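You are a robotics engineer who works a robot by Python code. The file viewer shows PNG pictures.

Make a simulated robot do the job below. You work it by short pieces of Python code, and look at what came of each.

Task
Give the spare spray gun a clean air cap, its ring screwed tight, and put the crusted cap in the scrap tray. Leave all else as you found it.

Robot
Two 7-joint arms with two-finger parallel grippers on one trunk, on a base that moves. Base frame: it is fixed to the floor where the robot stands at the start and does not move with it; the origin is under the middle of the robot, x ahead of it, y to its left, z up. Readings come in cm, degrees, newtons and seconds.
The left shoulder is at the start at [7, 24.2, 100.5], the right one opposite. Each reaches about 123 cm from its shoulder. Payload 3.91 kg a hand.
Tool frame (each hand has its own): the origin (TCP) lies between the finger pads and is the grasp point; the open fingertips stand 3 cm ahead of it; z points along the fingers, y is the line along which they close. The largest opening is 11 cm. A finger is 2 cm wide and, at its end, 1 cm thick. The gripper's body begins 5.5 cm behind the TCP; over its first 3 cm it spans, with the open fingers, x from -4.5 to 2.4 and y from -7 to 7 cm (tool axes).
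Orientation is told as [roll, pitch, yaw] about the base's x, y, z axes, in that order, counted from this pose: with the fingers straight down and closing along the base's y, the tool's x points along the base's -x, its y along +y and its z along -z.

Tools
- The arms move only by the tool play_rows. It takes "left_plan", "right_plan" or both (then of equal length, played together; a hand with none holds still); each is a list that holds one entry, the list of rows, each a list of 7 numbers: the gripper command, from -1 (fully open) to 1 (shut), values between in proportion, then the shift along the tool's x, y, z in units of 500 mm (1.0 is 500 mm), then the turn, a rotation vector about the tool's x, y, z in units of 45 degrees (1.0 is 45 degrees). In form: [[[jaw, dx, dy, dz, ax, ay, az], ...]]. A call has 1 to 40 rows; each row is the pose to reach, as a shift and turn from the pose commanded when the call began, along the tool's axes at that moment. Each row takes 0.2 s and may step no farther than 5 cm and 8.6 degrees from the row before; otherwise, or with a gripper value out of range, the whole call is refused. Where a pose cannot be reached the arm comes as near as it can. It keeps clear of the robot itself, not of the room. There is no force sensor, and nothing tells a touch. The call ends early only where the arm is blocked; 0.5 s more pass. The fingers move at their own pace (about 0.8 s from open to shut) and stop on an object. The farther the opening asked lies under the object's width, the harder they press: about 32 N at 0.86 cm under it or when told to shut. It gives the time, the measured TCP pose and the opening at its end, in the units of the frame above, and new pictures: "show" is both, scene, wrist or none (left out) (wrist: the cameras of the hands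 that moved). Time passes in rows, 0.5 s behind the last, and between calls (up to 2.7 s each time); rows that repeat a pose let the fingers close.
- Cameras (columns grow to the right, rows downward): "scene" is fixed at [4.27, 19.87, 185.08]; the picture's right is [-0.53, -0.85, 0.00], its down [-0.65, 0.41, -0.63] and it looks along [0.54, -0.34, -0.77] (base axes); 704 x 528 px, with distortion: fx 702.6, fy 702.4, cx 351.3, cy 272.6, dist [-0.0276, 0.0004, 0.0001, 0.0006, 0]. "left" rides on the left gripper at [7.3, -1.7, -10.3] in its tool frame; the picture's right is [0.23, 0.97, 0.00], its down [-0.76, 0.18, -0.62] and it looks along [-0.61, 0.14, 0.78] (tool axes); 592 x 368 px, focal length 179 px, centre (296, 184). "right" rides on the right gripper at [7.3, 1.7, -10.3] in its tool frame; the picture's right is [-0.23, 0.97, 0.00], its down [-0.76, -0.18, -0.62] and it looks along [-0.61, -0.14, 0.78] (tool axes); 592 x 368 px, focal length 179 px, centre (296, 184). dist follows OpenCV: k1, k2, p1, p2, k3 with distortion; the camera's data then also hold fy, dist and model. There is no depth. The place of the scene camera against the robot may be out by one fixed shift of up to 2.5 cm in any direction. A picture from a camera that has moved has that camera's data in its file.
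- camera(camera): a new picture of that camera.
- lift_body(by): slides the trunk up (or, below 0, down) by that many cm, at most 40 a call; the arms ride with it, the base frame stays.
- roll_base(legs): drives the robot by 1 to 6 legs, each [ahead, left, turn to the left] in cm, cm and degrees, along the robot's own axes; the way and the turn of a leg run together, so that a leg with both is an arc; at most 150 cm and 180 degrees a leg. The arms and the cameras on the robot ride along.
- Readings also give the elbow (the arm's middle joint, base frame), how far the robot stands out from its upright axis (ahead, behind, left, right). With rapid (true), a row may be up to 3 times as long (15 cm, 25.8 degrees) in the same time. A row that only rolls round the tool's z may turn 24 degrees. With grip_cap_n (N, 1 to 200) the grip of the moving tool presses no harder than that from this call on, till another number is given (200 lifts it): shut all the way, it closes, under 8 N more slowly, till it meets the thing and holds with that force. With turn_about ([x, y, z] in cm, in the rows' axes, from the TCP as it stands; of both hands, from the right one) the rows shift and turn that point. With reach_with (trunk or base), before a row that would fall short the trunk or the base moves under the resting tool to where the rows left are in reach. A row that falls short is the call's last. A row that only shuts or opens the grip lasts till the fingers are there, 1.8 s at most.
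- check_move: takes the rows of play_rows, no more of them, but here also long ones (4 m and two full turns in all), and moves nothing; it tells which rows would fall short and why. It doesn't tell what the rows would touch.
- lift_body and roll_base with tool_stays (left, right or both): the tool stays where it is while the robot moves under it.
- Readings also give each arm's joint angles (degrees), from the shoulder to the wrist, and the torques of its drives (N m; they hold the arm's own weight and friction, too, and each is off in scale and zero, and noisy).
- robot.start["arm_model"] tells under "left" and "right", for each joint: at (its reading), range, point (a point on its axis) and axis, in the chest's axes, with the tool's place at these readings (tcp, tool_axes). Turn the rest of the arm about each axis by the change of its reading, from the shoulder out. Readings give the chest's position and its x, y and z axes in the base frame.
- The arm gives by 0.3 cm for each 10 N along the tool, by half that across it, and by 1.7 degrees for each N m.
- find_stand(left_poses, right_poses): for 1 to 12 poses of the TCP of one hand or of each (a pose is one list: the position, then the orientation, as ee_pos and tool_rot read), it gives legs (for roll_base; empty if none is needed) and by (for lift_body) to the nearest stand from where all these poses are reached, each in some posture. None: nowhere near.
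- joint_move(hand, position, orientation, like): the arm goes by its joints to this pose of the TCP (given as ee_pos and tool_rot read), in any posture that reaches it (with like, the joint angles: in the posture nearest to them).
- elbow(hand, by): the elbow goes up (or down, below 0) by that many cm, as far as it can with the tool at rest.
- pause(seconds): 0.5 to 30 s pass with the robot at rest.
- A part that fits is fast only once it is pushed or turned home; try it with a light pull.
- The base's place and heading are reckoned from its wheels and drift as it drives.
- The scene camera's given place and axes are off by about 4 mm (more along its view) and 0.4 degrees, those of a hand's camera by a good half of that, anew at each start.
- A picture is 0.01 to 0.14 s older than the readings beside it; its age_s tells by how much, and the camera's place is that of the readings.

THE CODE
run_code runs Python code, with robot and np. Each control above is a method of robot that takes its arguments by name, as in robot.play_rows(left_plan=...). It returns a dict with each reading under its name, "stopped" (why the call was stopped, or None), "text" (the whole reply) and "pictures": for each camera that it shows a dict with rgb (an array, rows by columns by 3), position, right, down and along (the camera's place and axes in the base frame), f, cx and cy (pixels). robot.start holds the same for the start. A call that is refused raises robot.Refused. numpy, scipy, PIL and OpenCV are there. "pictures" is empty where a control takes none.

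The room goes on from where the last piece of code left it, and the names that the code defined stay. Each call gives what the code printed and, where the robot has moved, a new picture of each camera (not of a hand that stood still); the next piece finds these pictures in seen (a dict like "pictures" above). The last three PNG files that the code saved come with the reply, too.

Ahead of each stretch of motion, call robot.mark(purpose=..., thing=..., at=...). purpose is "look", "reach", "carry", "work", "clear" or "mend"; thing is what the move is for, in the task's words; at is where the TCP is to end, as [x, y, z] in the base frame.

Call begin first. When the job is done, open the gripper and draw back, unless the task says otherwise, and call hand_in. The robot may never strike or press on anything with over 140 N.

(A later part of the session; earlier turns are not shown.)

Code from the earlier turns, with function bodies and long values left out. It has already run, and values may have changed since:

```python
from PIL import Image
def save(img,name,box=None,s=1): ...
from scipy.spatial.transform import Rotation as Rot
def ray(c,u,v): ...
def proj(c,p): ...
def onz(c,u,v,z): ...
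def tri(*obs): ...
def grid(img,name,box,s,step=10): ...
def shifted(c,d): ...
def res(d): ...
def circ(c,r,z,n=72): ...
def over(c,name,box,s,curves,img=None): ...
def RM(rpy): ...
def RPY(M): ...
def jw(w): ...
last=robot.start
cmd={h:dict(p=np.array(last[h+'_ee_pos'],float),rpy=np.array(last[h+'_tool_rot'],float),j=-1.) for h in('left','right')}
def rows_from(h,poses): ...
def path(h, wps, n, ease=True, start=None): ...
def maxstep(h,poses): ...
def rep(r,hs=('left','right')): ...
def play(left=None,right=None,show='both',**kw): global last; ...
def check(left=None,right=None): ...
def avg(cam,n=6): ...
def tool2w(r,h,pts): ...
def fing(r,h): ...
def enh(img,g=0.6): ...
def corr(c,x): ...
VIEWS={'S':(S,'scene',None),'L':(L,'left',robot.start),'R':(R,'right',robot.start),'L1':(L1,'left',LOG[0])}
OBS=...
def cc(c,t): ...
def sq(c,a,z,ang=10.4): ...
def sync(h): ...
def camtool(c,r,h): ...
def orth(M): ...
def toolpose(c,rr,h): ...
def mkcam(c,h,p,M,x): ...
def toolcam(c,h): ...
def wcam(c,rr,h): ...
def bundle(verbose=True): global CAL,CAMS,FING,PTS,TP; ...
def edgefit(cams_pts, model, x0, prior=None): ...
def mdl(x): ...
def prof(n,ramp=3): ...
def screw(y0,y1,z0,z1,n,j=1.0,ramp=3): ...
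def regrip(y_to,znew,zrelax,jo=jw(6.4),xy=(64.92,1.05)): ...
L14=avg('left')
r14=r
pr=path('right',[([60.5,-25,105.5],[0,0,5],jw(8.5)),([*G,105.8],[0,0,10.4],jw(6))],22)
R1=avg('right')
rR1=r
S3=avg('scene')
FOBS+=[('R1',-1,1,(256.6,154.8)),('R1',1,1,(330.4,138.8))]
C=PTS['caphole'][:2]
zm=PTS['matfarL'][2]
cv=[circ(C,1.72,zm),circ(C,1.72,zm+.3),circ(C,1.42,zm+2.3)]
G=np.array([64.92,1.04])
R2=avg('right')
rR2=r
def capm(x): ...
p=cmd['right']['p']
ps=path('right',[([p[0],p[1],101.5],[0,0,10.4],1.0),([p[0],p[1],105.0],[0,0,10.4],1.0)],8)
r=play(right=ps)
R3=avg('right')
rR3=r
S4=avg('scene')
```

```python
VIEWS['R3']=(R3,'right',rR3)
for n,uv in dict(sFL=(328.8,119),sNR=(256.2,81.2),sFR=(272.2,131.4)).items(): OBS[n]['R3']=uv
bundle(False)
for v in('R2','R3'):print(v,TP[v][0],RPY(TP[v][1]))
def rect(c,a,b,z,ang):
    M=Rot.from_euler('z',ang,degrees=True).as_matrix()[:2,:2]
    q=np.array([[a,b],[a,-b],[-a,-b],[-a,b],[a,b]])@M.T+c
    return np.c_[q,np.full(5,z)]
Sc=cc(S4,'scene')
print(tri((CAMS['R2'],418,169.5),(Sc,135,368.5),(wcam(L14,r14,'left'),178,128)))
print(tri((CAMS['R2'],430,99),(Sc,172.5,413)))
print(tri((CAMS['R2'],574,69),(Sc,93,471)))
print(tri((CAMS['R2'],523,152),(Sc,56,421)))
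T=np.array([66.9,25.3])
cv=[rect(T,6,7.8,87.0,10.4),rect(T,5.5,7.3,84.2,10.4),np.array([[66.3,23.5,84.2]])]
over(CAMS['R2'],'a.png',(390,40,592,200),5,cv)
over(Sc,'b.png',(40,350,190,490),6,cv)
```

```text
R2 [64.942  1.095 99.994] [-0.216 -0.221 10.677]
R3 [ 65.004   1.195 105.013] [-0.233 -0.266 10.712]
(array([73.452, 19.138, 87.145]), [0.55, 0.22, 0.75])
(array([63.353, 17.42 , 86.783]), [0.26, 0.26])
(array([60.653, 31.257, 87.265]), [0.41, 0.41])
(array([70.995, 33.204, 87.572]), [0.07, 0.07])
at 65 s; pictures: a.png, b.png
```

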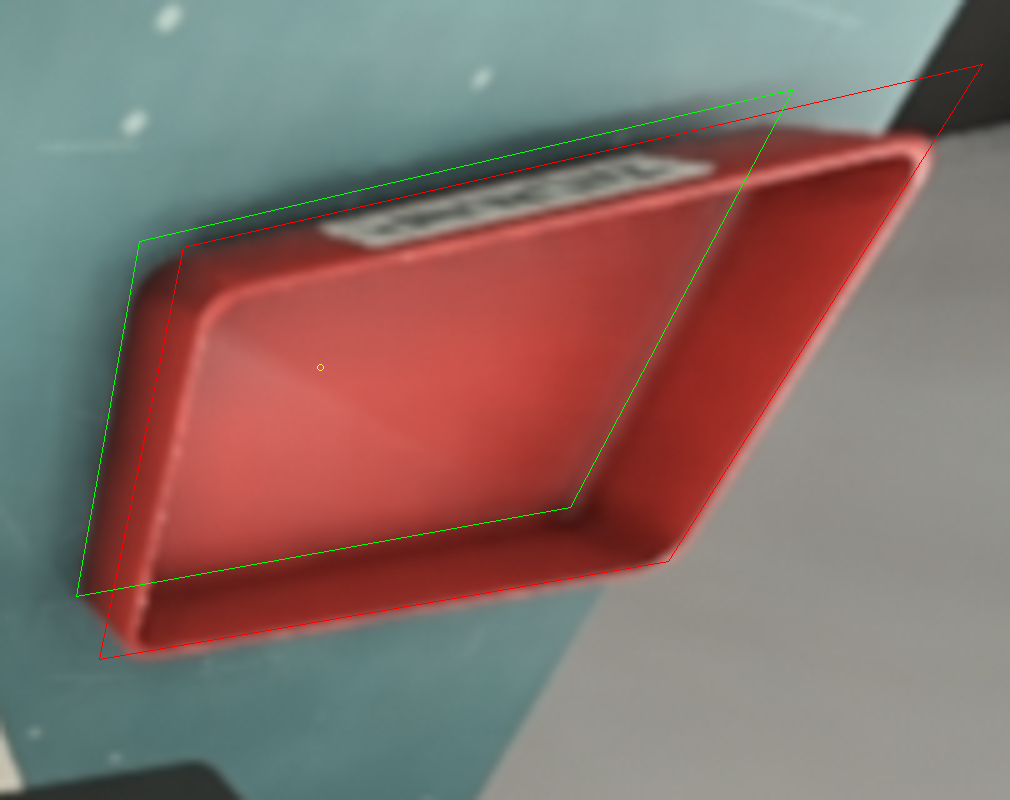

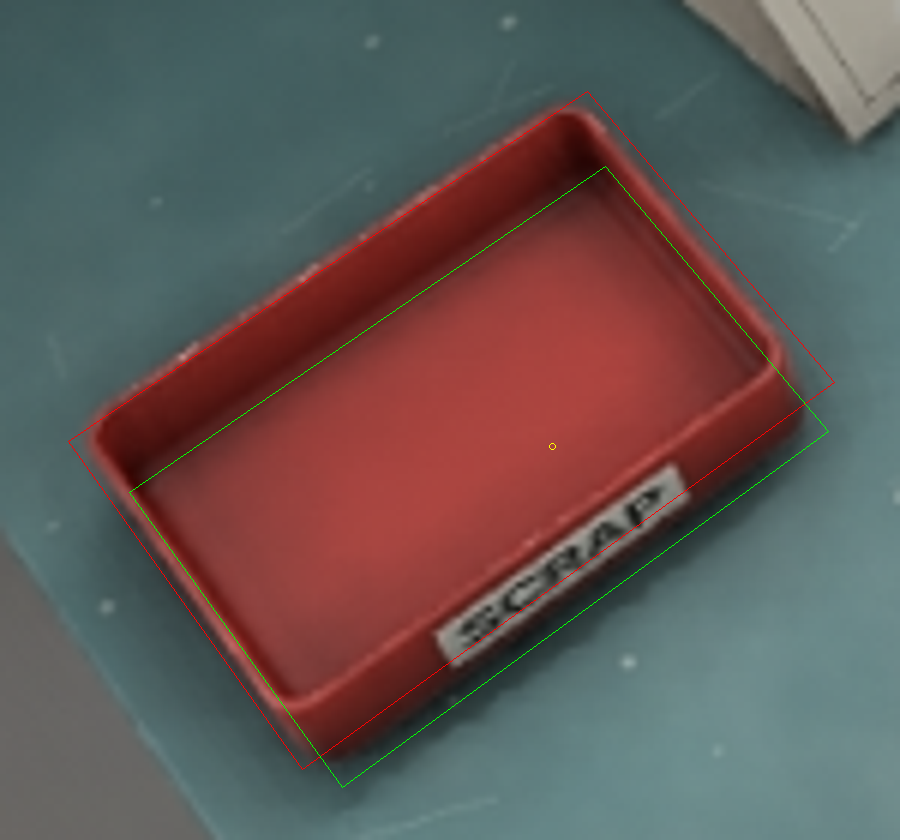

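```python
AM=robot.start['arm_model']
def fk(h,q,rr=None):
    rr=rr or last
    m=AM[h];Rm=np.eye(3);t=np.zeros(3);pts=[];axs=[]
    for i in range(7):
        a=np.array(m['axis'][i]);p=np.array(m['point'][i])
        pts.append(Rm@p+t);axs.append(Rm@a)
        Ri=Rot.from_rotvec(a/np.linalg.norm(a)*np.radians(q[i]-m['at'][i])).as_matrix()
        t=t+Rm@(p-Ri@p);Rm=Rm@Ri
    Cx=np.array(rr['chest axes']).T;c=np.array(rr['chest position'])
    return Cx@(Rm@np.array(m['tcp'])+t)+c,Cx@Rm@np.array(m['tool_axes']).T,np.array(pts)@Cx.T+c,np.array(axs)@Cx.T
def iksim(h,q,poses,rr=None):
    q=np.array(q,float);out=[]
    for p,rpy,_ in poses:
        for it in range(8):
            tp,M,pts,axs=fk(h,q,rr)
            e=np.r_[(np.array(p)-tp)/100,Rot.from_matrix(RM(rpy)@M.T).as_rotvec()]
            J=np.r_[np.cross(axs,(tp-pts)/100).T,axs.T]
            q+=np.degrees(np.linalg.pinv(J)@e)
        out.append((q.copy(),fk(h,q,rr)[2]))
    return out
print(fk('right',last['right_joint angles'])[0],last['right_ee_pos'],last['chest position'])
# validate on the last long move
o=iksim('right',robot.start['right_joint angles'],pr);print(o[-1][0],o[-1][1][3],rR1['right_joint angles'],rR1['right_elbow'])
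# board top corners
bl=PTS['boardL'];br=onz(CAMS['L'],88,118,bl[2]);print(bl,br)
tl=tri((cc(S3,'scene'),82.5,223),(CAMS['L1'],592,318))
print(tl)
d=(br-bl)/np.linalg.norm(br-bl);n=np.array([-d[1],d[0],0])
def on_plane(c,u,v,p0,nn):
    o_,dd=ray(c,u,v);return o_+dd*((p0-o_)@nn)/(dd@nn)
tl=on_plane(Sc,82.5,223,bl,d);tr_=on_plane(Sc,283,93,br,d);print(tl,tr_)
up=(tl-bl)/np.linalg.norm(tl-bl);nb=np.cross(d,up);print(nb)
cmd['right']['p']=TP['R3'][0].copy();cmd['right']['rpy']=np.array([-0.22,-0.24,10.7])
ps=path('right',[([65.3,11,105],[0,0,10.4],1.0,1.0),([66.6,22.5,99],[0,0,10.4],1.0,1.1),([67,25,92.5],[0,0,10.4],1.0,0.8),([67,25,88.15],[0,0,10.4],1.0,0.8)],17)
o=iksim('right',last['right_joint angles'],ps)
def segd(p,a,b):
    t=np.clip((p-a)@(b-a)/((b-a)@(b-a)),0,1);return np.linalg.norm(p-a-t*(b-a))
for (q,pts),P_ in zip(o,ps):
    print(P_[0],'elbow',pts[3],'nozzle',round(segd(np.array([64.9,1,98.3]),pts[4],pts[5]),1),'board',round(abs((pts[5]-bl)@nb),1),round(abs((pts[4]-bl)@nb),1),np.round(q))
check(right=ps)
```

```text
[ 64.106   1.46  105.609] [65.0, 1.14, 105.07] [0.8, 0.29, 100.16]
[  90.239   24.577  -62.396  107.463  -80.749  115.906 -105.277] [ 57.472 -43.134 102.458] [105.9, 28.8, -80.9, 108.4, -71.4, 101.0, -107.6] [54.08, -47.09, 114.8]
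[70.469 13.056 84.455] [ 82.667 -27.248  84.455]
(array([ 86.293,  16.643, 109.644]), [0.71, 0.71])
[ 84.44   17.284 110.761] [ 96.898 -22.94  110.019]
[-0.837 -0.253  0.485]
[ 65.01    2.408 105.013] elbow [ 54.547 -45.534 114.249] nozzle 25.1 board 26.5 36.0 [ 105.   28.  -82.  107.  -72.  100. -109.]
[ 65.036   3.96  105.012] elbow [ 55.106 -44.143 114.444] nozzle 24.8 board 26.1 35.3 [ 106.   26.  -82.  106.  -72.  100. -108.]
[ 65.087   5.814 105.01 ] elbow [ 55.726 -42.454 114.664] nozzle 24.6 board 25.6 34.6 [ 106.   24.  -82.  105.  -72.  100. -107.]
[ 65.165   7.938 105.007] elbow [ 56.37  -40.491 114.9  ] nozzle 24.3 board 24.9 33.7 [ 106.   22.  -82.  103.  -72.   99. -107.]
[ 65.267  10.294 105.002] elbow [ 56.998 -38.278 115.146] nozzle 24.0 board 24.2 32.8 [ 106.   20.  -82.  102.  -73.   99. -106.]
[ 65.437  13.    104.725] elbow [ 57.64  -35.721 115.266] nozzle 23.4 board 23.3 31.8 [ 106.   17.  -83.  100.  -73.   99. -105.]
[ 65.766  16.211 103.555] elbow [ 58.364 -32.708 114.921] nozzle 22.0 board 21.6 30.1 [ 105.   14.  -83.   97.  -74.   98. -105.]
[ 66.162  19.375 101.768] elbow [ 58.999 -29.733 114.194] nozzle 20.3 board 19.6 28.3 [ 104.   10.  -84.   95.  -75.   96. -105.]
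[66.503 21.833 99.784] elbow [ 59.451 -27.422 113.277] nozzle 18.5 board 17.8 26.7 [ 103.    8.  -85.   93.  -76.   95. -104.]
[66.709 23.219 97.851] elbow [ 59.752 -26.149 112.322] nozzle 16.8 board 16.3 25.5 [ 102.    7.  -86.   92.  -77.   94. -104.]
[66.879 24.282 95.578] elbow [ 60.037 -25.192 111.167] nozzle 15.0 board 14.8 24.3 [ 101.    6.  -87.   91.  -79.   93. -104.]
[66.984 24.906 93.437] elbow [ 60.262 -24.645 110.062] nozzle 13.3 board 13.5 23.3 [ 100.    5.  -88.   91.  -80.   92. -104.]
[67.    25.    91.824] elbow [ 60.408 -24.6   109.225] nozzle 12.1 board 12.7 22.6 [  99.    5.  -89.   91.  -81.   91. -104.]
[67.    25.    90.527] elbow [ 60.515 -24.63  108.55 ] nozzle 11.0 board 12.0 22.1 [  99.    5.  -90.   92.  -81.   90. -104.]
[67.    25.    89.488] elbow [ 60.594 -24.647 108.008] nozzle 10.2 board 11.5 21.7 [  98.    5.  -90.   92.  -82.   90. -104.]
[67.    25.    88.703] elbow [ 60.651 -24.657 107.597] nozzle 9.6 board 11.2 21.4 [  98.    5.  -91.   92.  -82.   90. -103.]
[67.   25.   88.15] elbow [ 60.689 -24.662 107.307] nozzle 9.2 board 10.9 21.2 [  97.    5.  -91.   92.  -83.   89. -103.]
every row is in reach
at 65 s; pictures: scene
```

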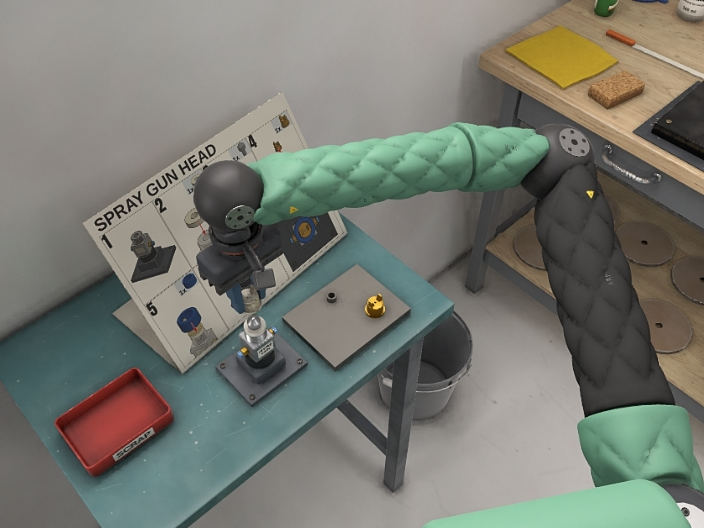

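```python
ps=path('right',[([65.3,11,105],[0,0,10.4],1.0,1.0),([66.6,22.5,99],[0,0,10.4],1.0,1.1),([67,25,92.5],[0,0,10.4],1.0,0.8),([67,25,88.05],[0,0,10.4],1.0,0.9)],17)
robot.mark(purpose='carry',thing='crusted cap to the scrap tray',at=[67,25,88.05])
r=play(right=ps)
R4=avg('right');rR4=r;S5=avg('scene')
print(toolpose(R4,r,'right')[2:])
save(R4['rgb'],'a.png',(150,20,450,230),4)
```

```text
t 68.8 stopped None
right pos [67.02, 24.9, 88.16] rot [0.2, 0.1, 10.2] w 0.0 | cmd [67.   25.   88.05] [ 0.   0.  10.4]
   q [97.7, 5.2, -90.5, 93.3, -82.6, 89.3, -102.1] tau [50.77, 3.41, 21.91, -4.04, 0.01, 0.41, -0.07] elbow [60.81, -25.26, 107.69]
(array([67.02, 24.9 , 88.16]), array([67.017, 24.957, 88.094]))
at 70 s; pictures: scene, right, a.png
```

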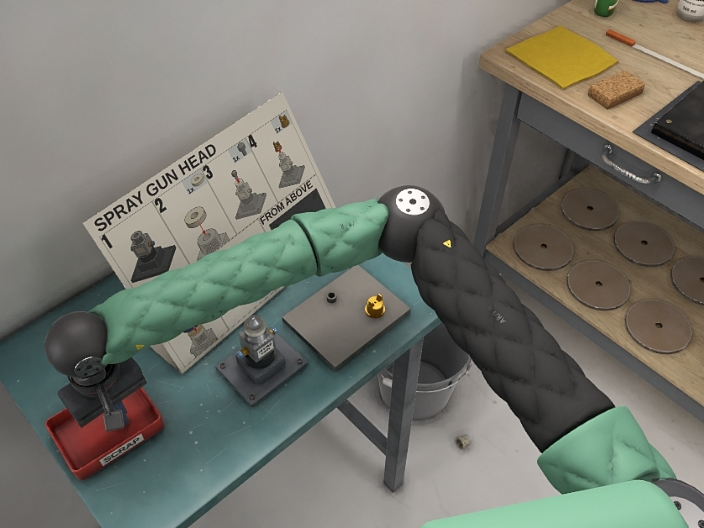

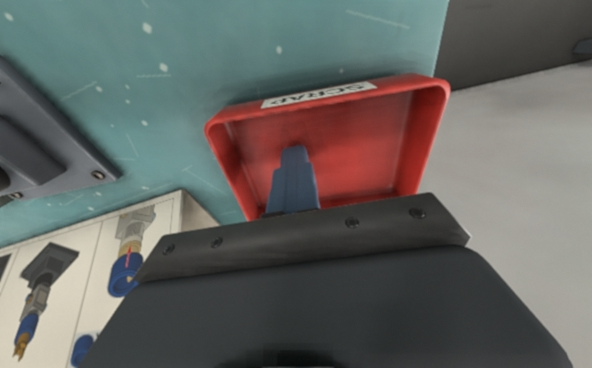

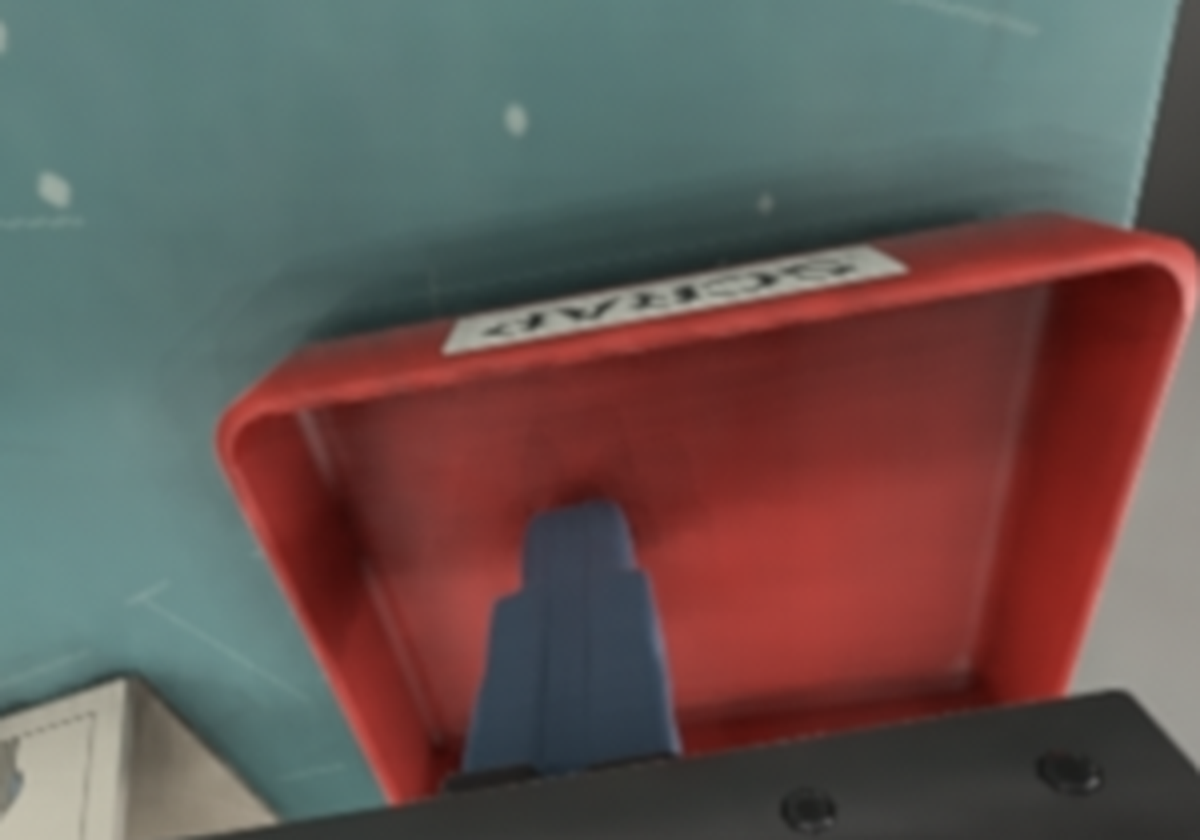

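```python
print(r['text'])
Sc5=cc(S5,'scene')
grid(S5['rgb'],'a.png',(420,400,510,480),12)
save(S5['rgb'],'b.png',(30,270,430,500),3.5)
dimg=np.abs(S5['rgb']-S4['rgb']).max(2)
save(np.clip(dimg*4,0,255),'c.png',None,2)
print(onz(Sc5,463,441,1.5))
```

```text
time_s: 68.8
left_ee_pos: [54.94, 41.1, 111.85]
left_tool_rot: [-0.3, 0.0, -95.4]
left_width: 4.67
left_joint angles: [142.3, 71.3, -111.7, 119.9, -62.1, 106.4, 134.0]
left_joint torques: [20.08, -28.84, 20.34, -12.65, 0.94, -0.33, -0.28]
left_elbow: [20.72, 74.64, 115.59]
right_ee_pos: [67.02, 24.9, 88.16]
right_tool_rot: [0.2, 0.1, 10.2]
right_width: 0.0
right_joint angles: [97.7, 5.2, -90.5, 93.3, -82.6, 89.3, -102.1]
right_joint torques: [50.77, 3.41, 21.91, -4.04, 0.01, 0.41, -0.07]
right_elbow: [60.81, -25.26, 107.69]
right joints allow a turn about the tool's z of: [280.0, -60.0]
trunk travel left (down, up): [-45.0, 49.0]
robot x, y, heading: [-0.04, -0.3, 0.3]
stands out: [72.5, 27.0, 83.9, 32.5]
chest position: [0.96, 0.5, 100.37]
chest axes: [[1.0, -0.0001, -0.0086], [0.0, 1.0, -0.0047], [0.0086, 0.0047, 1.0]]
[ 62.175 -52.563   1.5  ]
at 70 s; pictures: a.png, b.png, c.png
```

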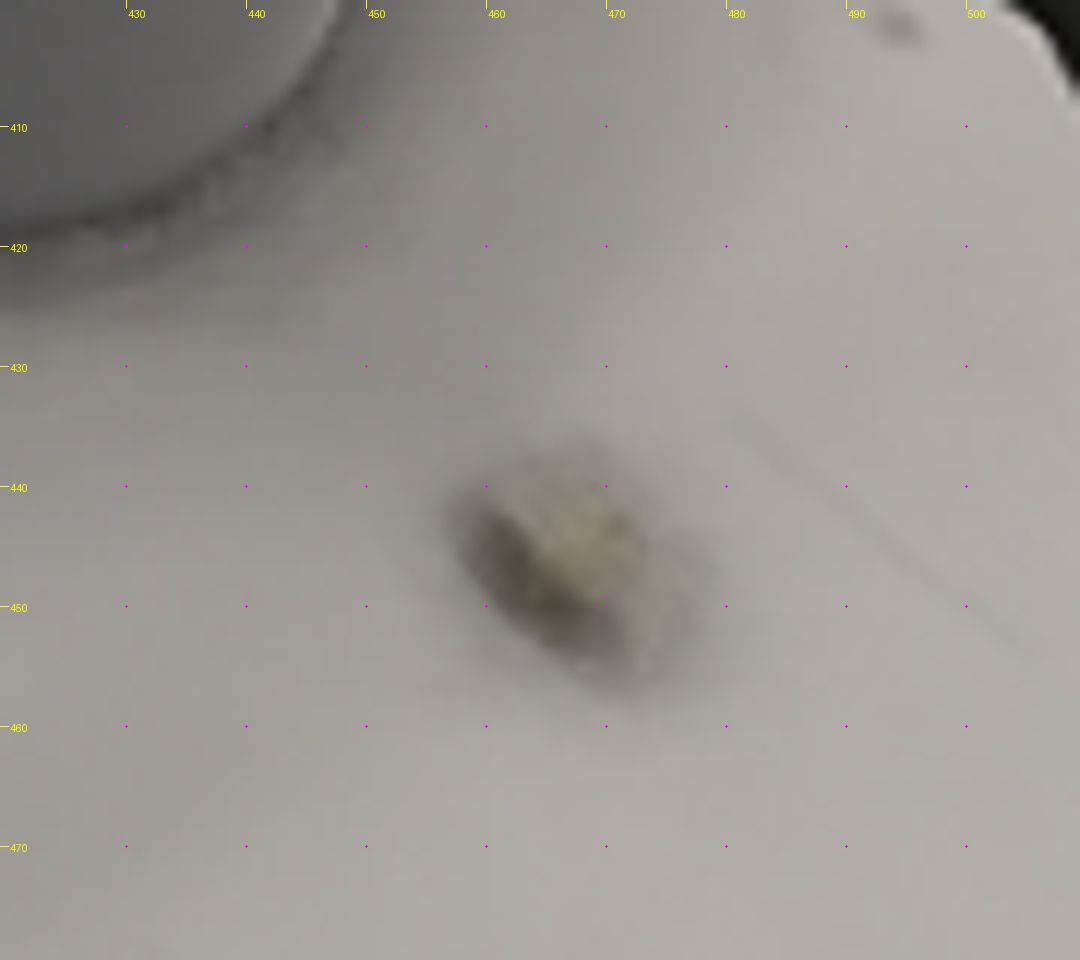

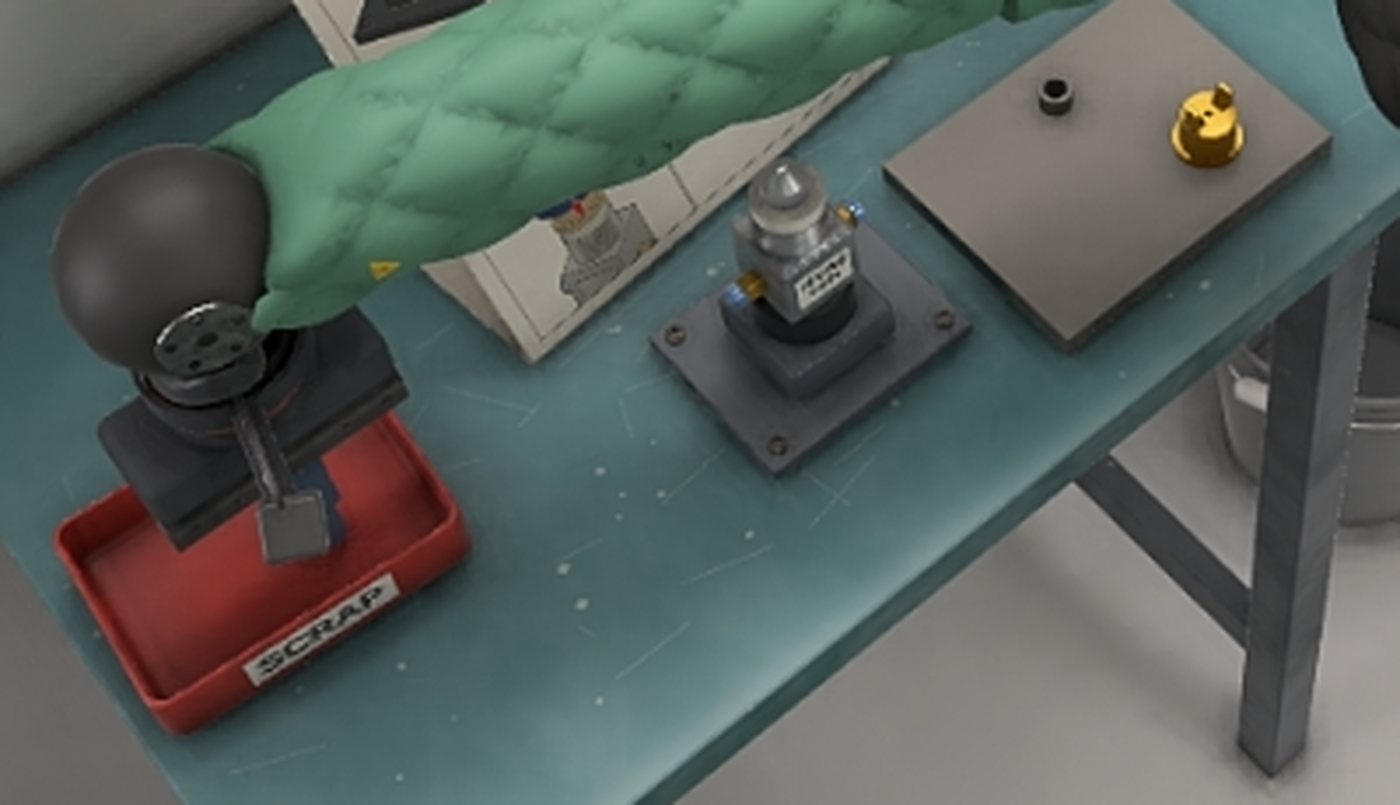

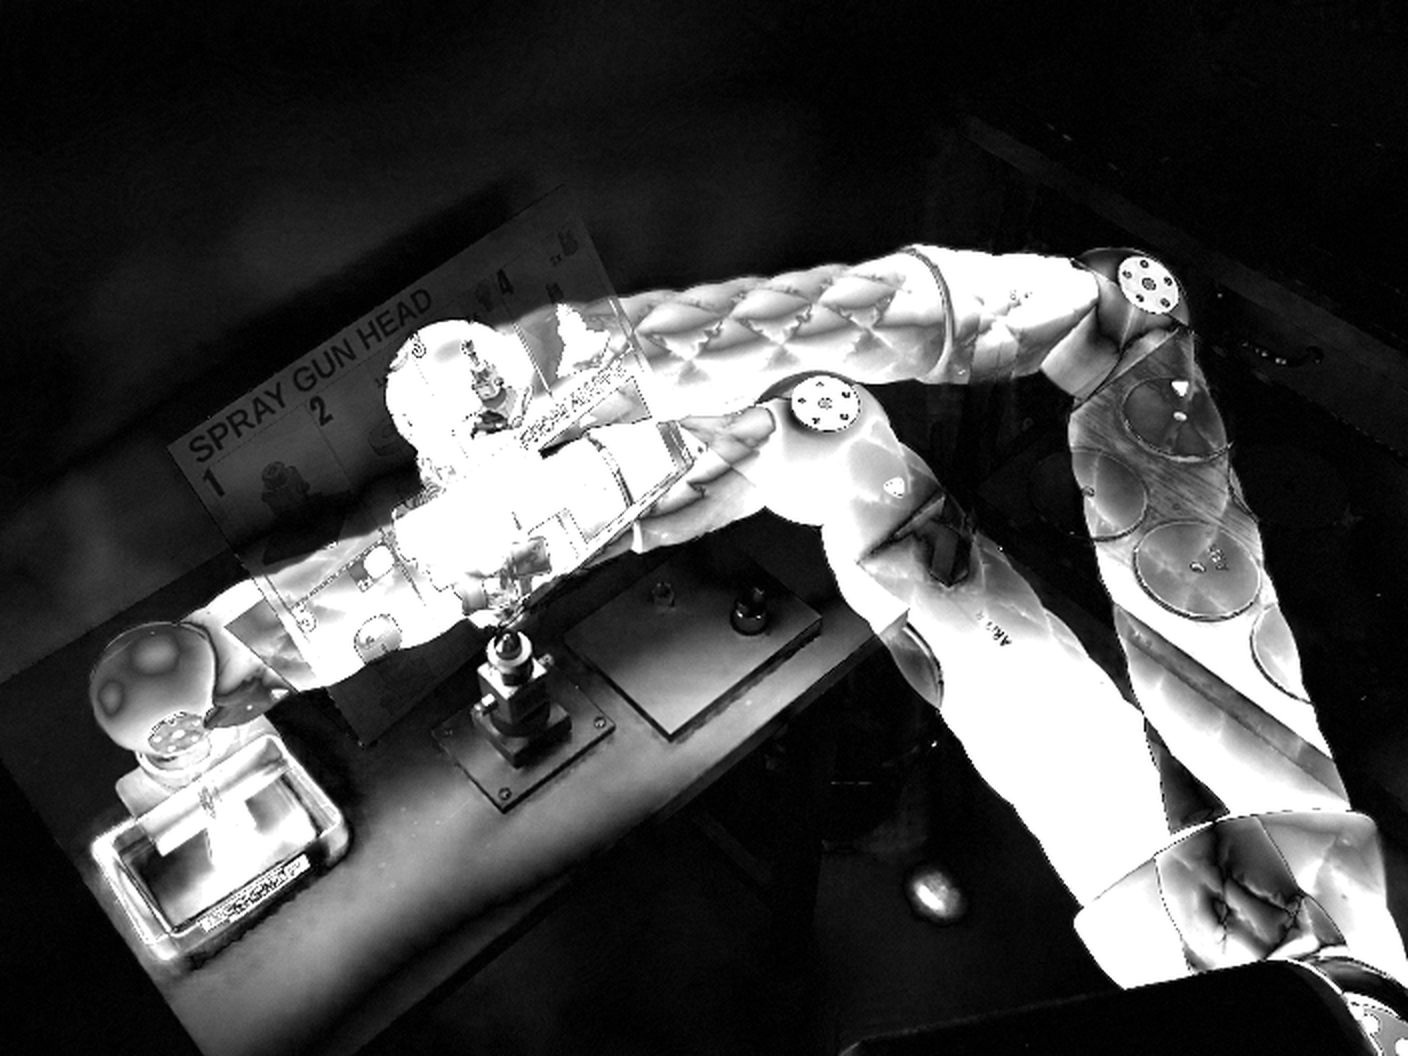

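```python
print([p_[2] for p_ in ps])
a=np.concatenate([enh(R2['rgb'],0.8)[120:195,255:335],enh(R3['rgb'],0.8)[120:195,255:335]],1)
save(a,'a.png',None,9)
tr=[]
for i in range(4):
    q=robot.camera(camera='scene');im=q['pictures']['scene']['rgb'];tr.append(im[390:510,410:540]);print(q['text'],q['pictures']['scene'].get('age_s'))
save(np.concatenate([rR4['pictures']['scene']['rgb'][390:510,410:540]]+tr,1),'b.png',None,2.3)
save(im,'c.png',None,1.8)
```

```text
[1.0, 1.0, 1.0, 1.0, 1.0, 1.0, 1.0, 1.0, 1.0, 1.0, 1.0, 1.0, 1.0, 1.0, 1.0, 1.0, 1.0]
taken 0.047
taken 0.047
taken 0.047
taken 0.047
at 72 s; pictures: a.png, b.png, c.png
```

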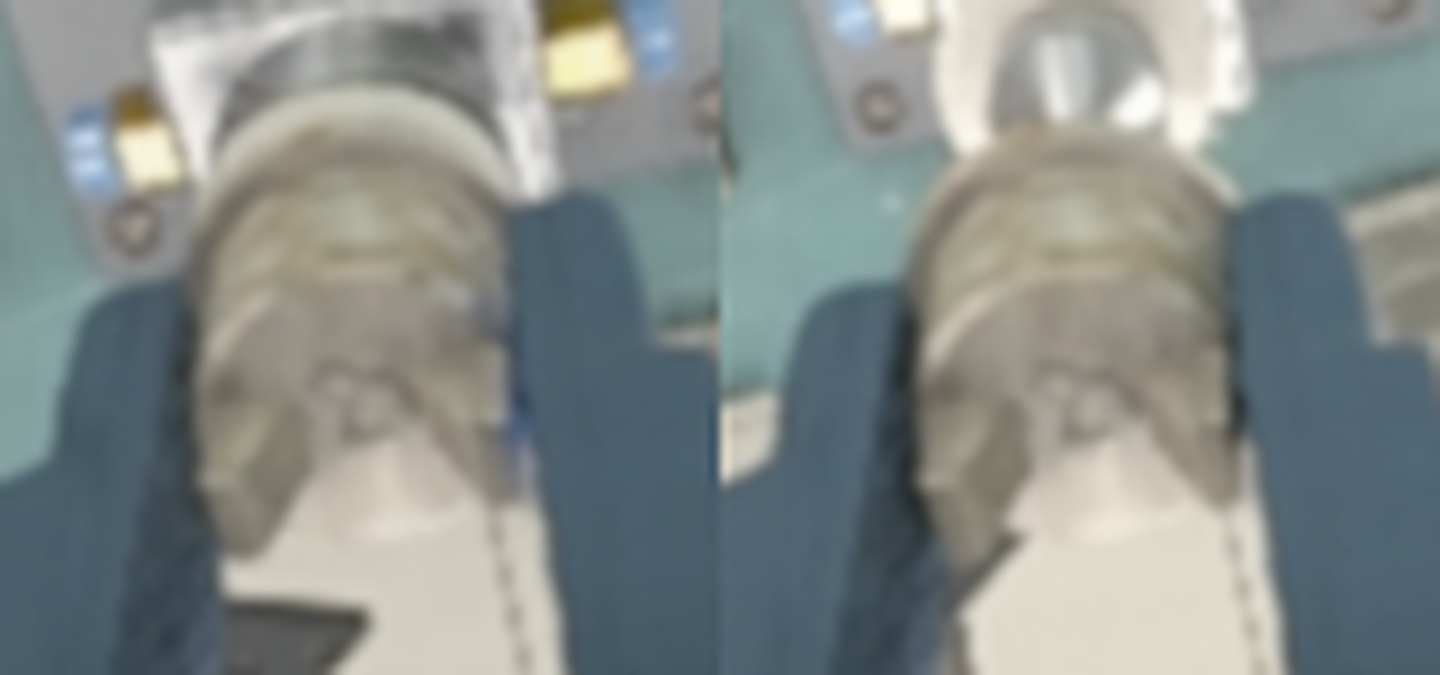

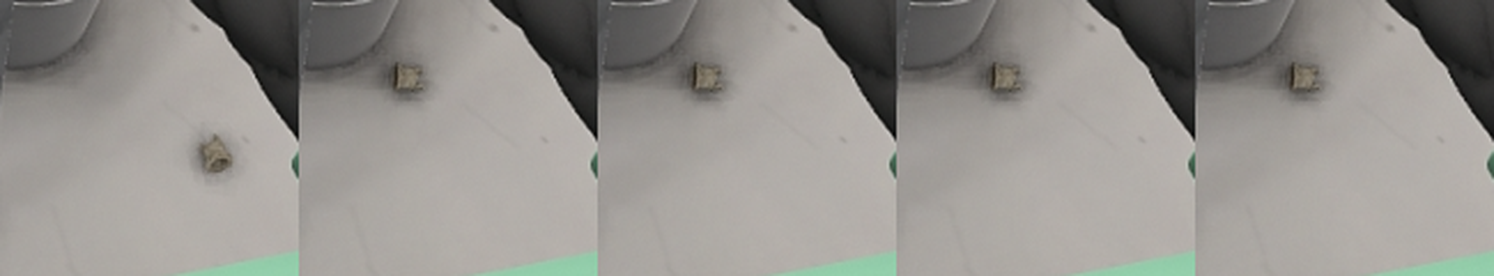

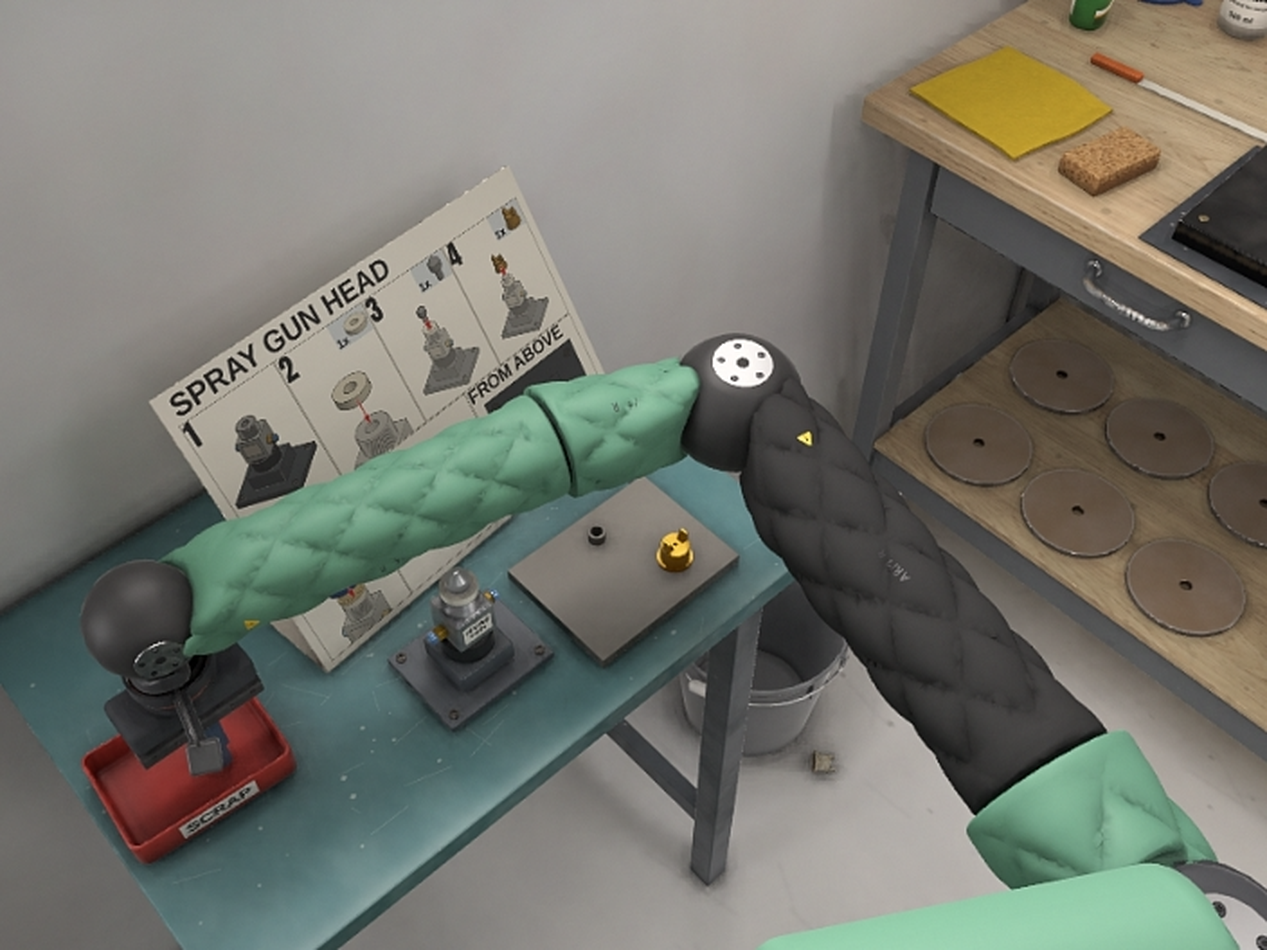

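```python
S6=avg('scene');Sc6=cc(S6,'scene')
print('floor cap',onz(Sc6,457.3,423.4,1.6))
A=tri((CAMS['R1'],139.2,110.9),(CAMS['R'],487,123.3),(Sc6,379,294.5));B=tri((CAMS['R1'],152,107.3),(CAMS['R'],506.7,116),(Sc6,369.5,302))
print(A,B,(A[0]+B[0])/2,np.degrees(np.arctan2(-(B[0]-A[0])[0],(B[0]-A[0])[1])))
def hornm(c,z0,ang):
    cv=[circ(c,1.72,z0),circ(c,1.42,z0+2.3)]
    u=np.array([-np.sin(np.radians(ang)),np.cos(np.radians(ang))])
    for s in(-1,1): cv+=[rect(c+s*1.17*u,.45,.18,z0+3.55,ang)]
    return cv
C=PTS['caphole'][:2];print(C)
ang=np.degrees(np.arctan2(-(B[0]-A[0])[0],(B[0]-A[0])[1]))
ims=[over(Sc6,None,(355,285,395,325),12,hornm(C,85.28,ang)),over(CAMS['R'],None,(465,93,513,133),12,hornm(C,85.28,ang)),over(CAMS['R1'],None,(133,85,173,125),12,hornm(C,85.28,ang))]
Image.fromarray(np.concatenate([np.array(i) for i in ims],1)).save('a.png')
T2=np.array([66.9,27.3])
over(Sc6,'b.png',(30,350,190,490),6,[rect([67.2,25.4],5.5,7.5,87.2,10.4),rect(T2,5.5,7.5,87.2,12)])
save(robot.camera(camera='left')['pictures']['left']['rgb'],'c.png',(226,100,366,220),6)
```

```text
floor cap [ 67.371 -54.537   1.6  ]
(array([ 64.006, -22.024,  88.723]), [0.03, 0.02, 0.03]) (array([ 63.584, -19.822,  88.662]), [0.07, 0.03, 0.07]) [ 63.795 -20.923  88.692] 10.852671794595132
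[ 63.806 -20.953]
at 72 s; pictures: a.png, b.png, c.png
```

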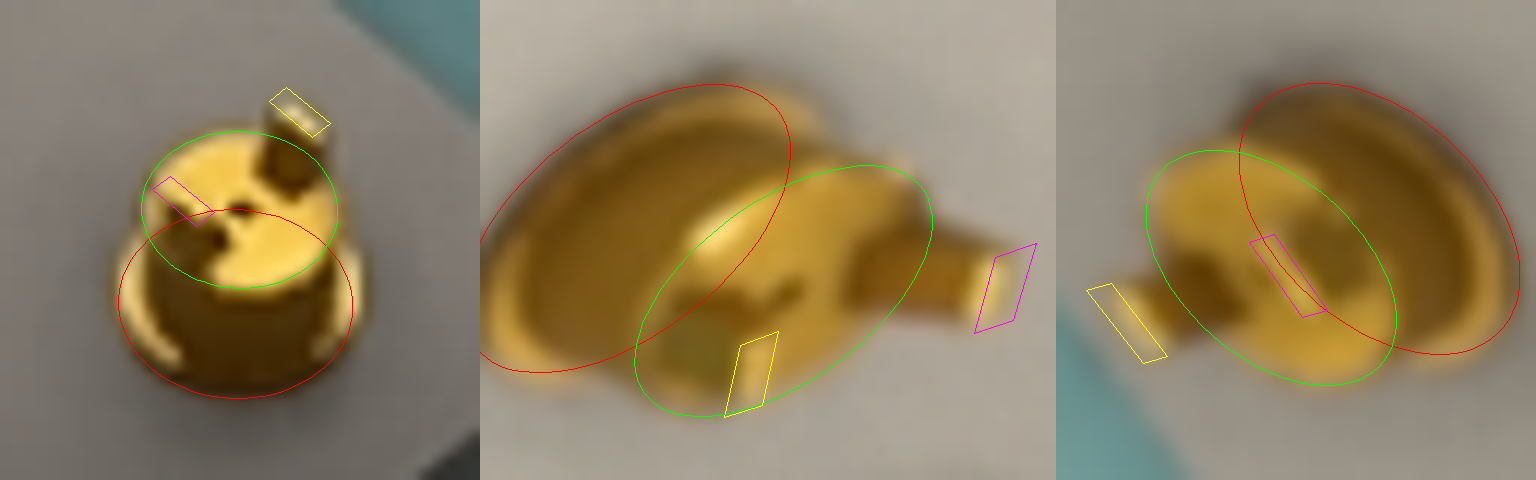

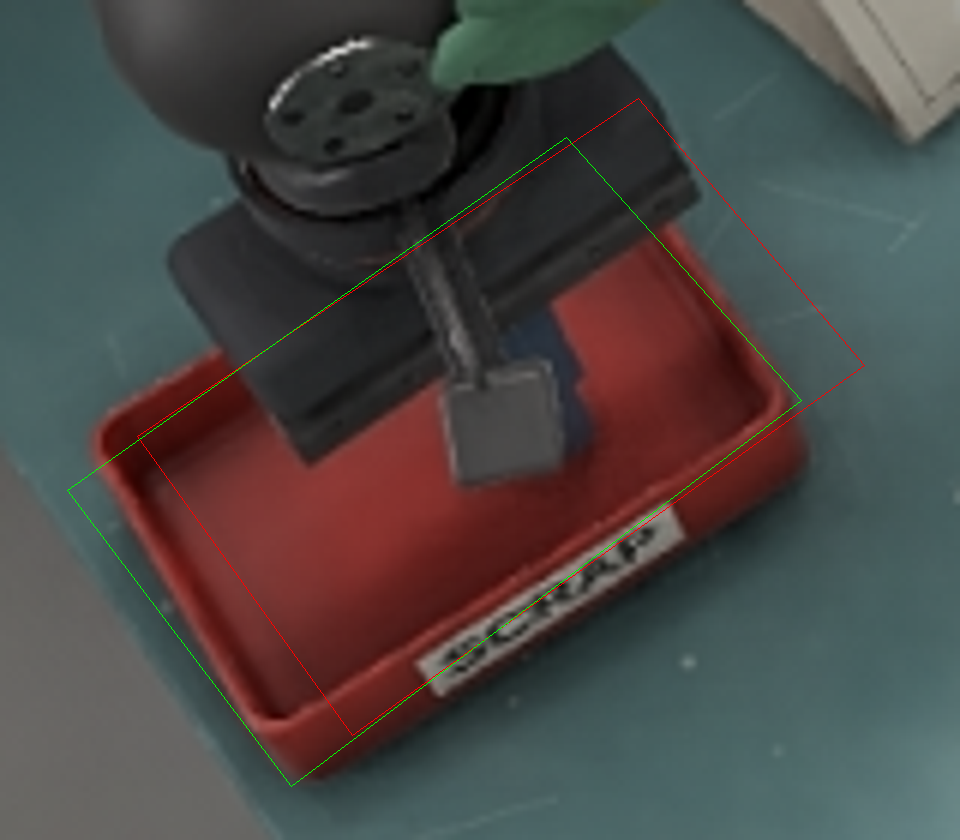

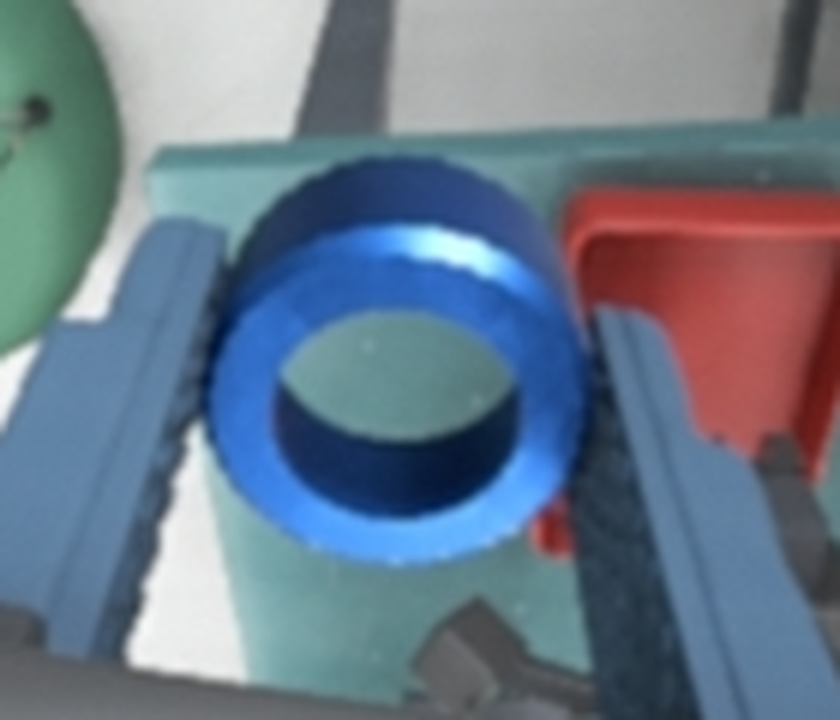

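```python
cmd['right']['p']=toolpose(R4,rR4,'right')[0]-[0,0,0.05];cmd['right']['rpy']=np.array([0.1,0.05,10.3])
C=np.array([63.8,-20.94])
ps=path('right',[([67,24.5,94],[0,0,10.4],jw(0.8),0.8),([66,17,102],[0,0,10.4],jw(3),1.0),([64.5,1,105],[0,0,10.6],jw(5),1.3),([63.8,-15,101.5],[0,0,10.8],jw(5.2),1.3),([*C,94.0],[0,0,10.8],jw(5.2),1.1)],24)
print(maxstep('right',ps))
o=iksim('right',last['right_joint angles'],ps)
print([round(segd(np.array([64.9,1,98.3]),pts[4],pts[5]),1) for q,pts in o]);print(np.array([p_[0] for p_ in ps]))
check(right=ps)
robot.mark(purpose='reach',thing='clean air cap',at=[63.8,-20.94,94])
r=play(right=ps)
R5=avg('right');rR5=r
print(toolpose(R5,r,'right')[2:])
over(wcam(R5,r,'right'),'a.png',(265,100,325,160),16,hornm(C,85.28,10.85))
grid(R5['rgb'],'c.png',(120,0,520,230),3.5,20)
```

```text
(np.float64(3.9009381625706645), np.float64(0.057867925290238265))
[np.float64(9.9), np.float64(10.8), np.float64(11.8), np.float64(13.0), np.float64(14.4), np.float64(16.1), np.float64(18.0), np.float64(19.9), np.float64(21.1), np.float64(22.2), np.float64(23.4), np.float64(24.4), np.float64(25.2), np.float64(25.7), np.float64(25.9), np.float64(26.4), np.float64(26.9), np.float64(27.4), np.float64(27.6), np.float64(27.5), np.float64(27.4), np.float64(27.1), np.float64(26.8), np.float64(26.4)]
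[[ 67.018  24.915  89.   ]
 [ 67.016  24.868  90.125]
 [ 67.012  24.774  91.444]
 [ 67.006  24.625  92.947]
 [ 66.985  24.349  94.654]
 [ 66.829  23.205  96.788]
 [ 66.544  21.178  99.109]
 [ 66.201  18.637 101.137]
 [ 65.887  16.018 102.368]
 [ 65.545  12.907 103.318]
 [ 65.178   9.319 104.132]
 [ 64.831   5.52  104.717]
 [ 64.55    1.796 104.99 ]
 [ 64.335  -1.855 104.854]
 [ 64.131  -5.713 104.311]
 [ 63.96   -9.389 103.496]
 [ 63.845 -12.532 102.543]
 [ 63.8   -14.87  101.567]
 [ 63.8   -16.576 100.483]
 [ 63.8   -18.019  99.174]
 [ 63.8   -19.166  97.771]
 [ 63.8   -20.014  96.384]
 [ 63.8   -20.59   95.104]
 [ 63.8   -20.94   94.   ]]
every row is in reach
t 77.8 stopped None
right pos [63.63, -20.86, 94.14] rot [0.1, -0.1, 10.6] w 5.14 | cmd [ 63.8  -20.94  94.  ] [ 0.   0.  10.8]
   q [98.1, 53.9, -83.9, 121.6, -79.7, 97.9, -121.9] tau [39.5, -2.12, 19.78, -5.33, 0.08, 0.5, -0.06] elbow [41.26, -65.62, 106.02]
(array([ 63.63, -20.86,  94.14]), array([ 63.563, -20.957,  94.068]))
at 78 s; pictures: scene, right, a.png, c.png
```

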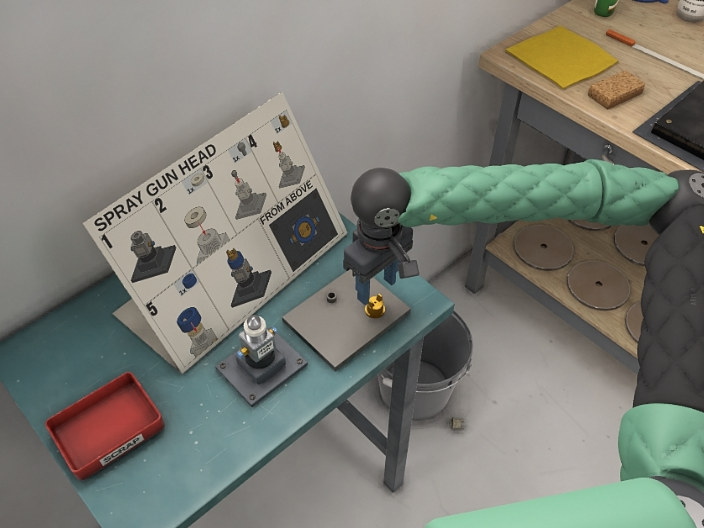

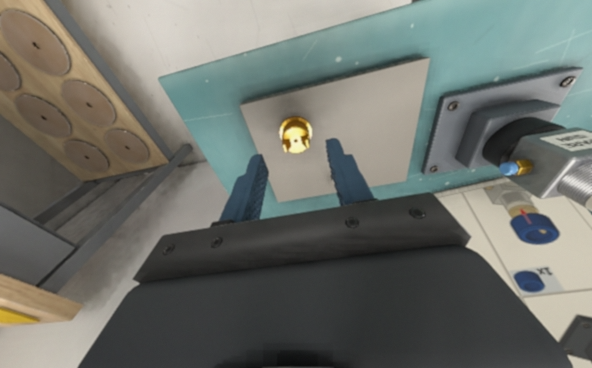

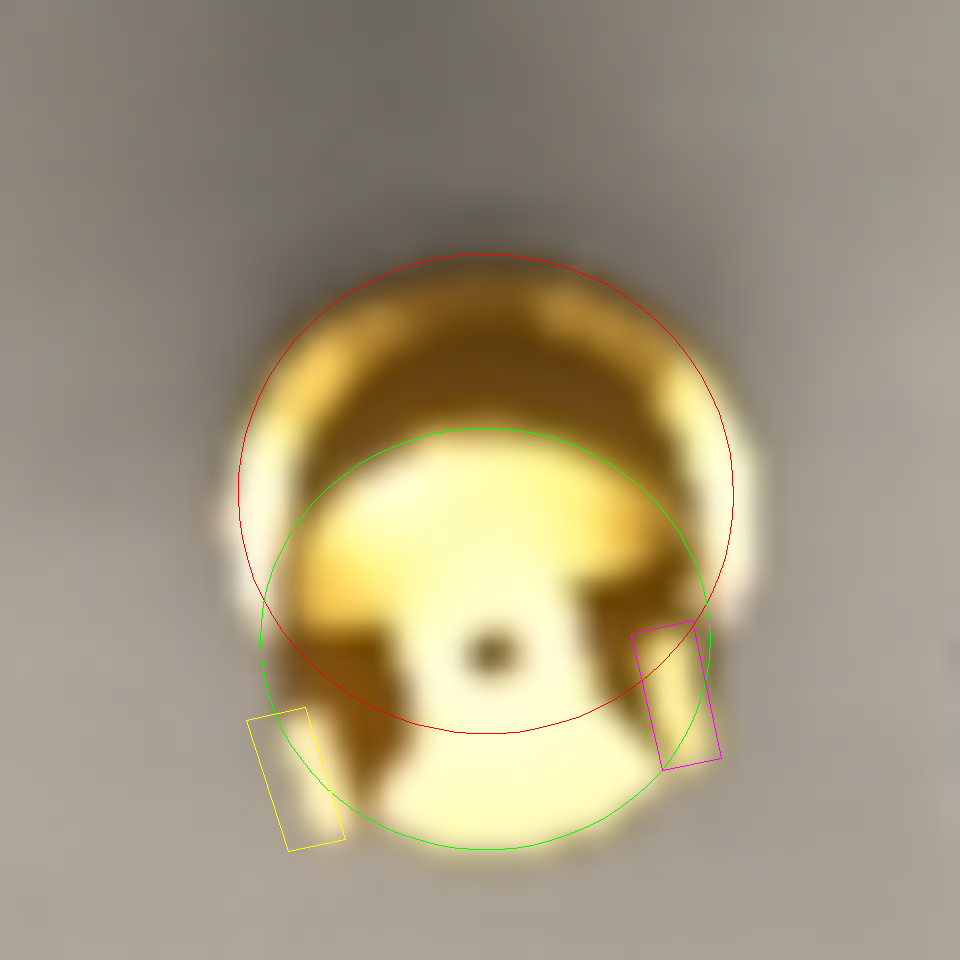

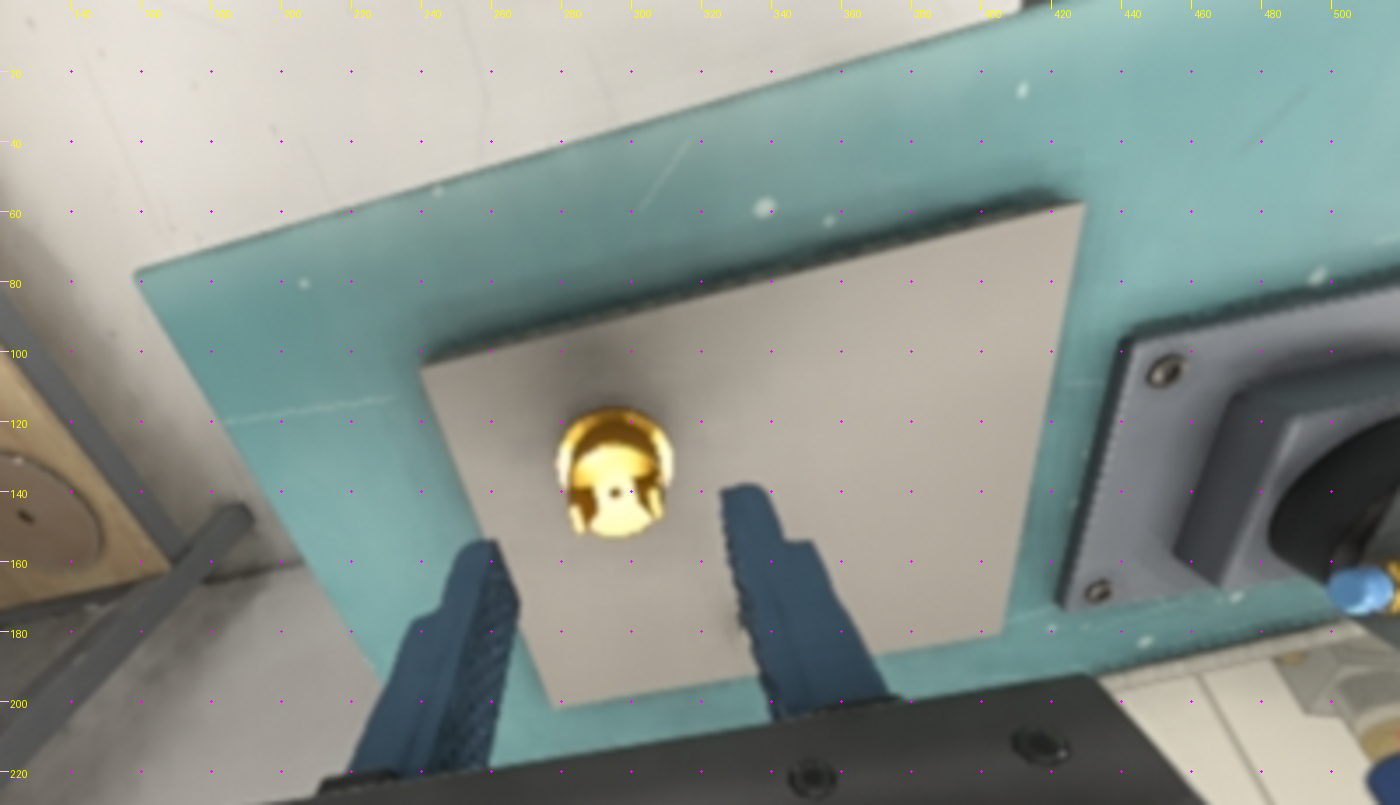

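```python
VIEWS['R5']=(R5,'right',rR5)
for n,uv in dict(sNR=(452.8,105.4),sFR=(433.5,168.6),d1=(338.2,58.8),d2=(496.2,78.2),d3=(411.7,25.2),matfarL=(406.2,180.5),matfarR=(277.6,202.5),matnearL=(429.3,57.2),matnearR=(239.7,104.6),caphole=(295.2,140.4)).items(): OBS[n]['R5']=uv
bundle(False)
print(TP['R5'][0],RPY(TP['R5'][1]),PTS['caphole'],PTS['matfarL'],CAL['right'])
cmd['right']['p']=TP['R5'][0].copy();cmd['right']['rpy']=RPY(TP['R5'][1])
C=PTS['caphole'][:2].copy()
ps=path('right',[([*C,91.2],[0,0,10.8],jw(4.6)),([*C,88.7],[0,0,10.8],jw(4.1))],6)
ps+=[(ps[-1][0],ps[-1][1],1.0)]
robot.mark(purpose='reach',thing='clean air cap',at=[*map(float,C),88.7])
r=play(right=ps,grip_cap_n=14)
R6=avg('right');rR6=r
print(toolpose(R6,r,'right')[2:])
over(toolcam(R6,'right'),'a.png',(256,120,336,195),13,capm([0,0,3.45]))
```

```text
[ 63.571 -20.96   94.1  ] [ 0.095 -0.013 10.584] [ 63.797 -20.947  87.597] [71.233 -6.369 85.323] [ 0.069 -0.001 -0.14   0.184  0.06   0.09 ]
t 80.6 stopped None
right pos [63.98, -20.81, 88.8] rot [0.0, 0.2, 11.3] w 2.83 | cmd [ 63.797 -20.947  88.7  ] [ 0.   0.  10.8]
   q [94.4, 54.1, -85.9, 122.3, -83.9, 95.0, -122.6] tau [39.03, -0.35, 19.86, -3.55, -0.07, 0.26, -0.01] elbow [41.72, -65.73, 103.39]
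(array([ 63.98, -20.81,  88.8 ]), array([ 63.803, -20.903,  88.766]))
at 81 s; pictures: scene, right, a.png
```

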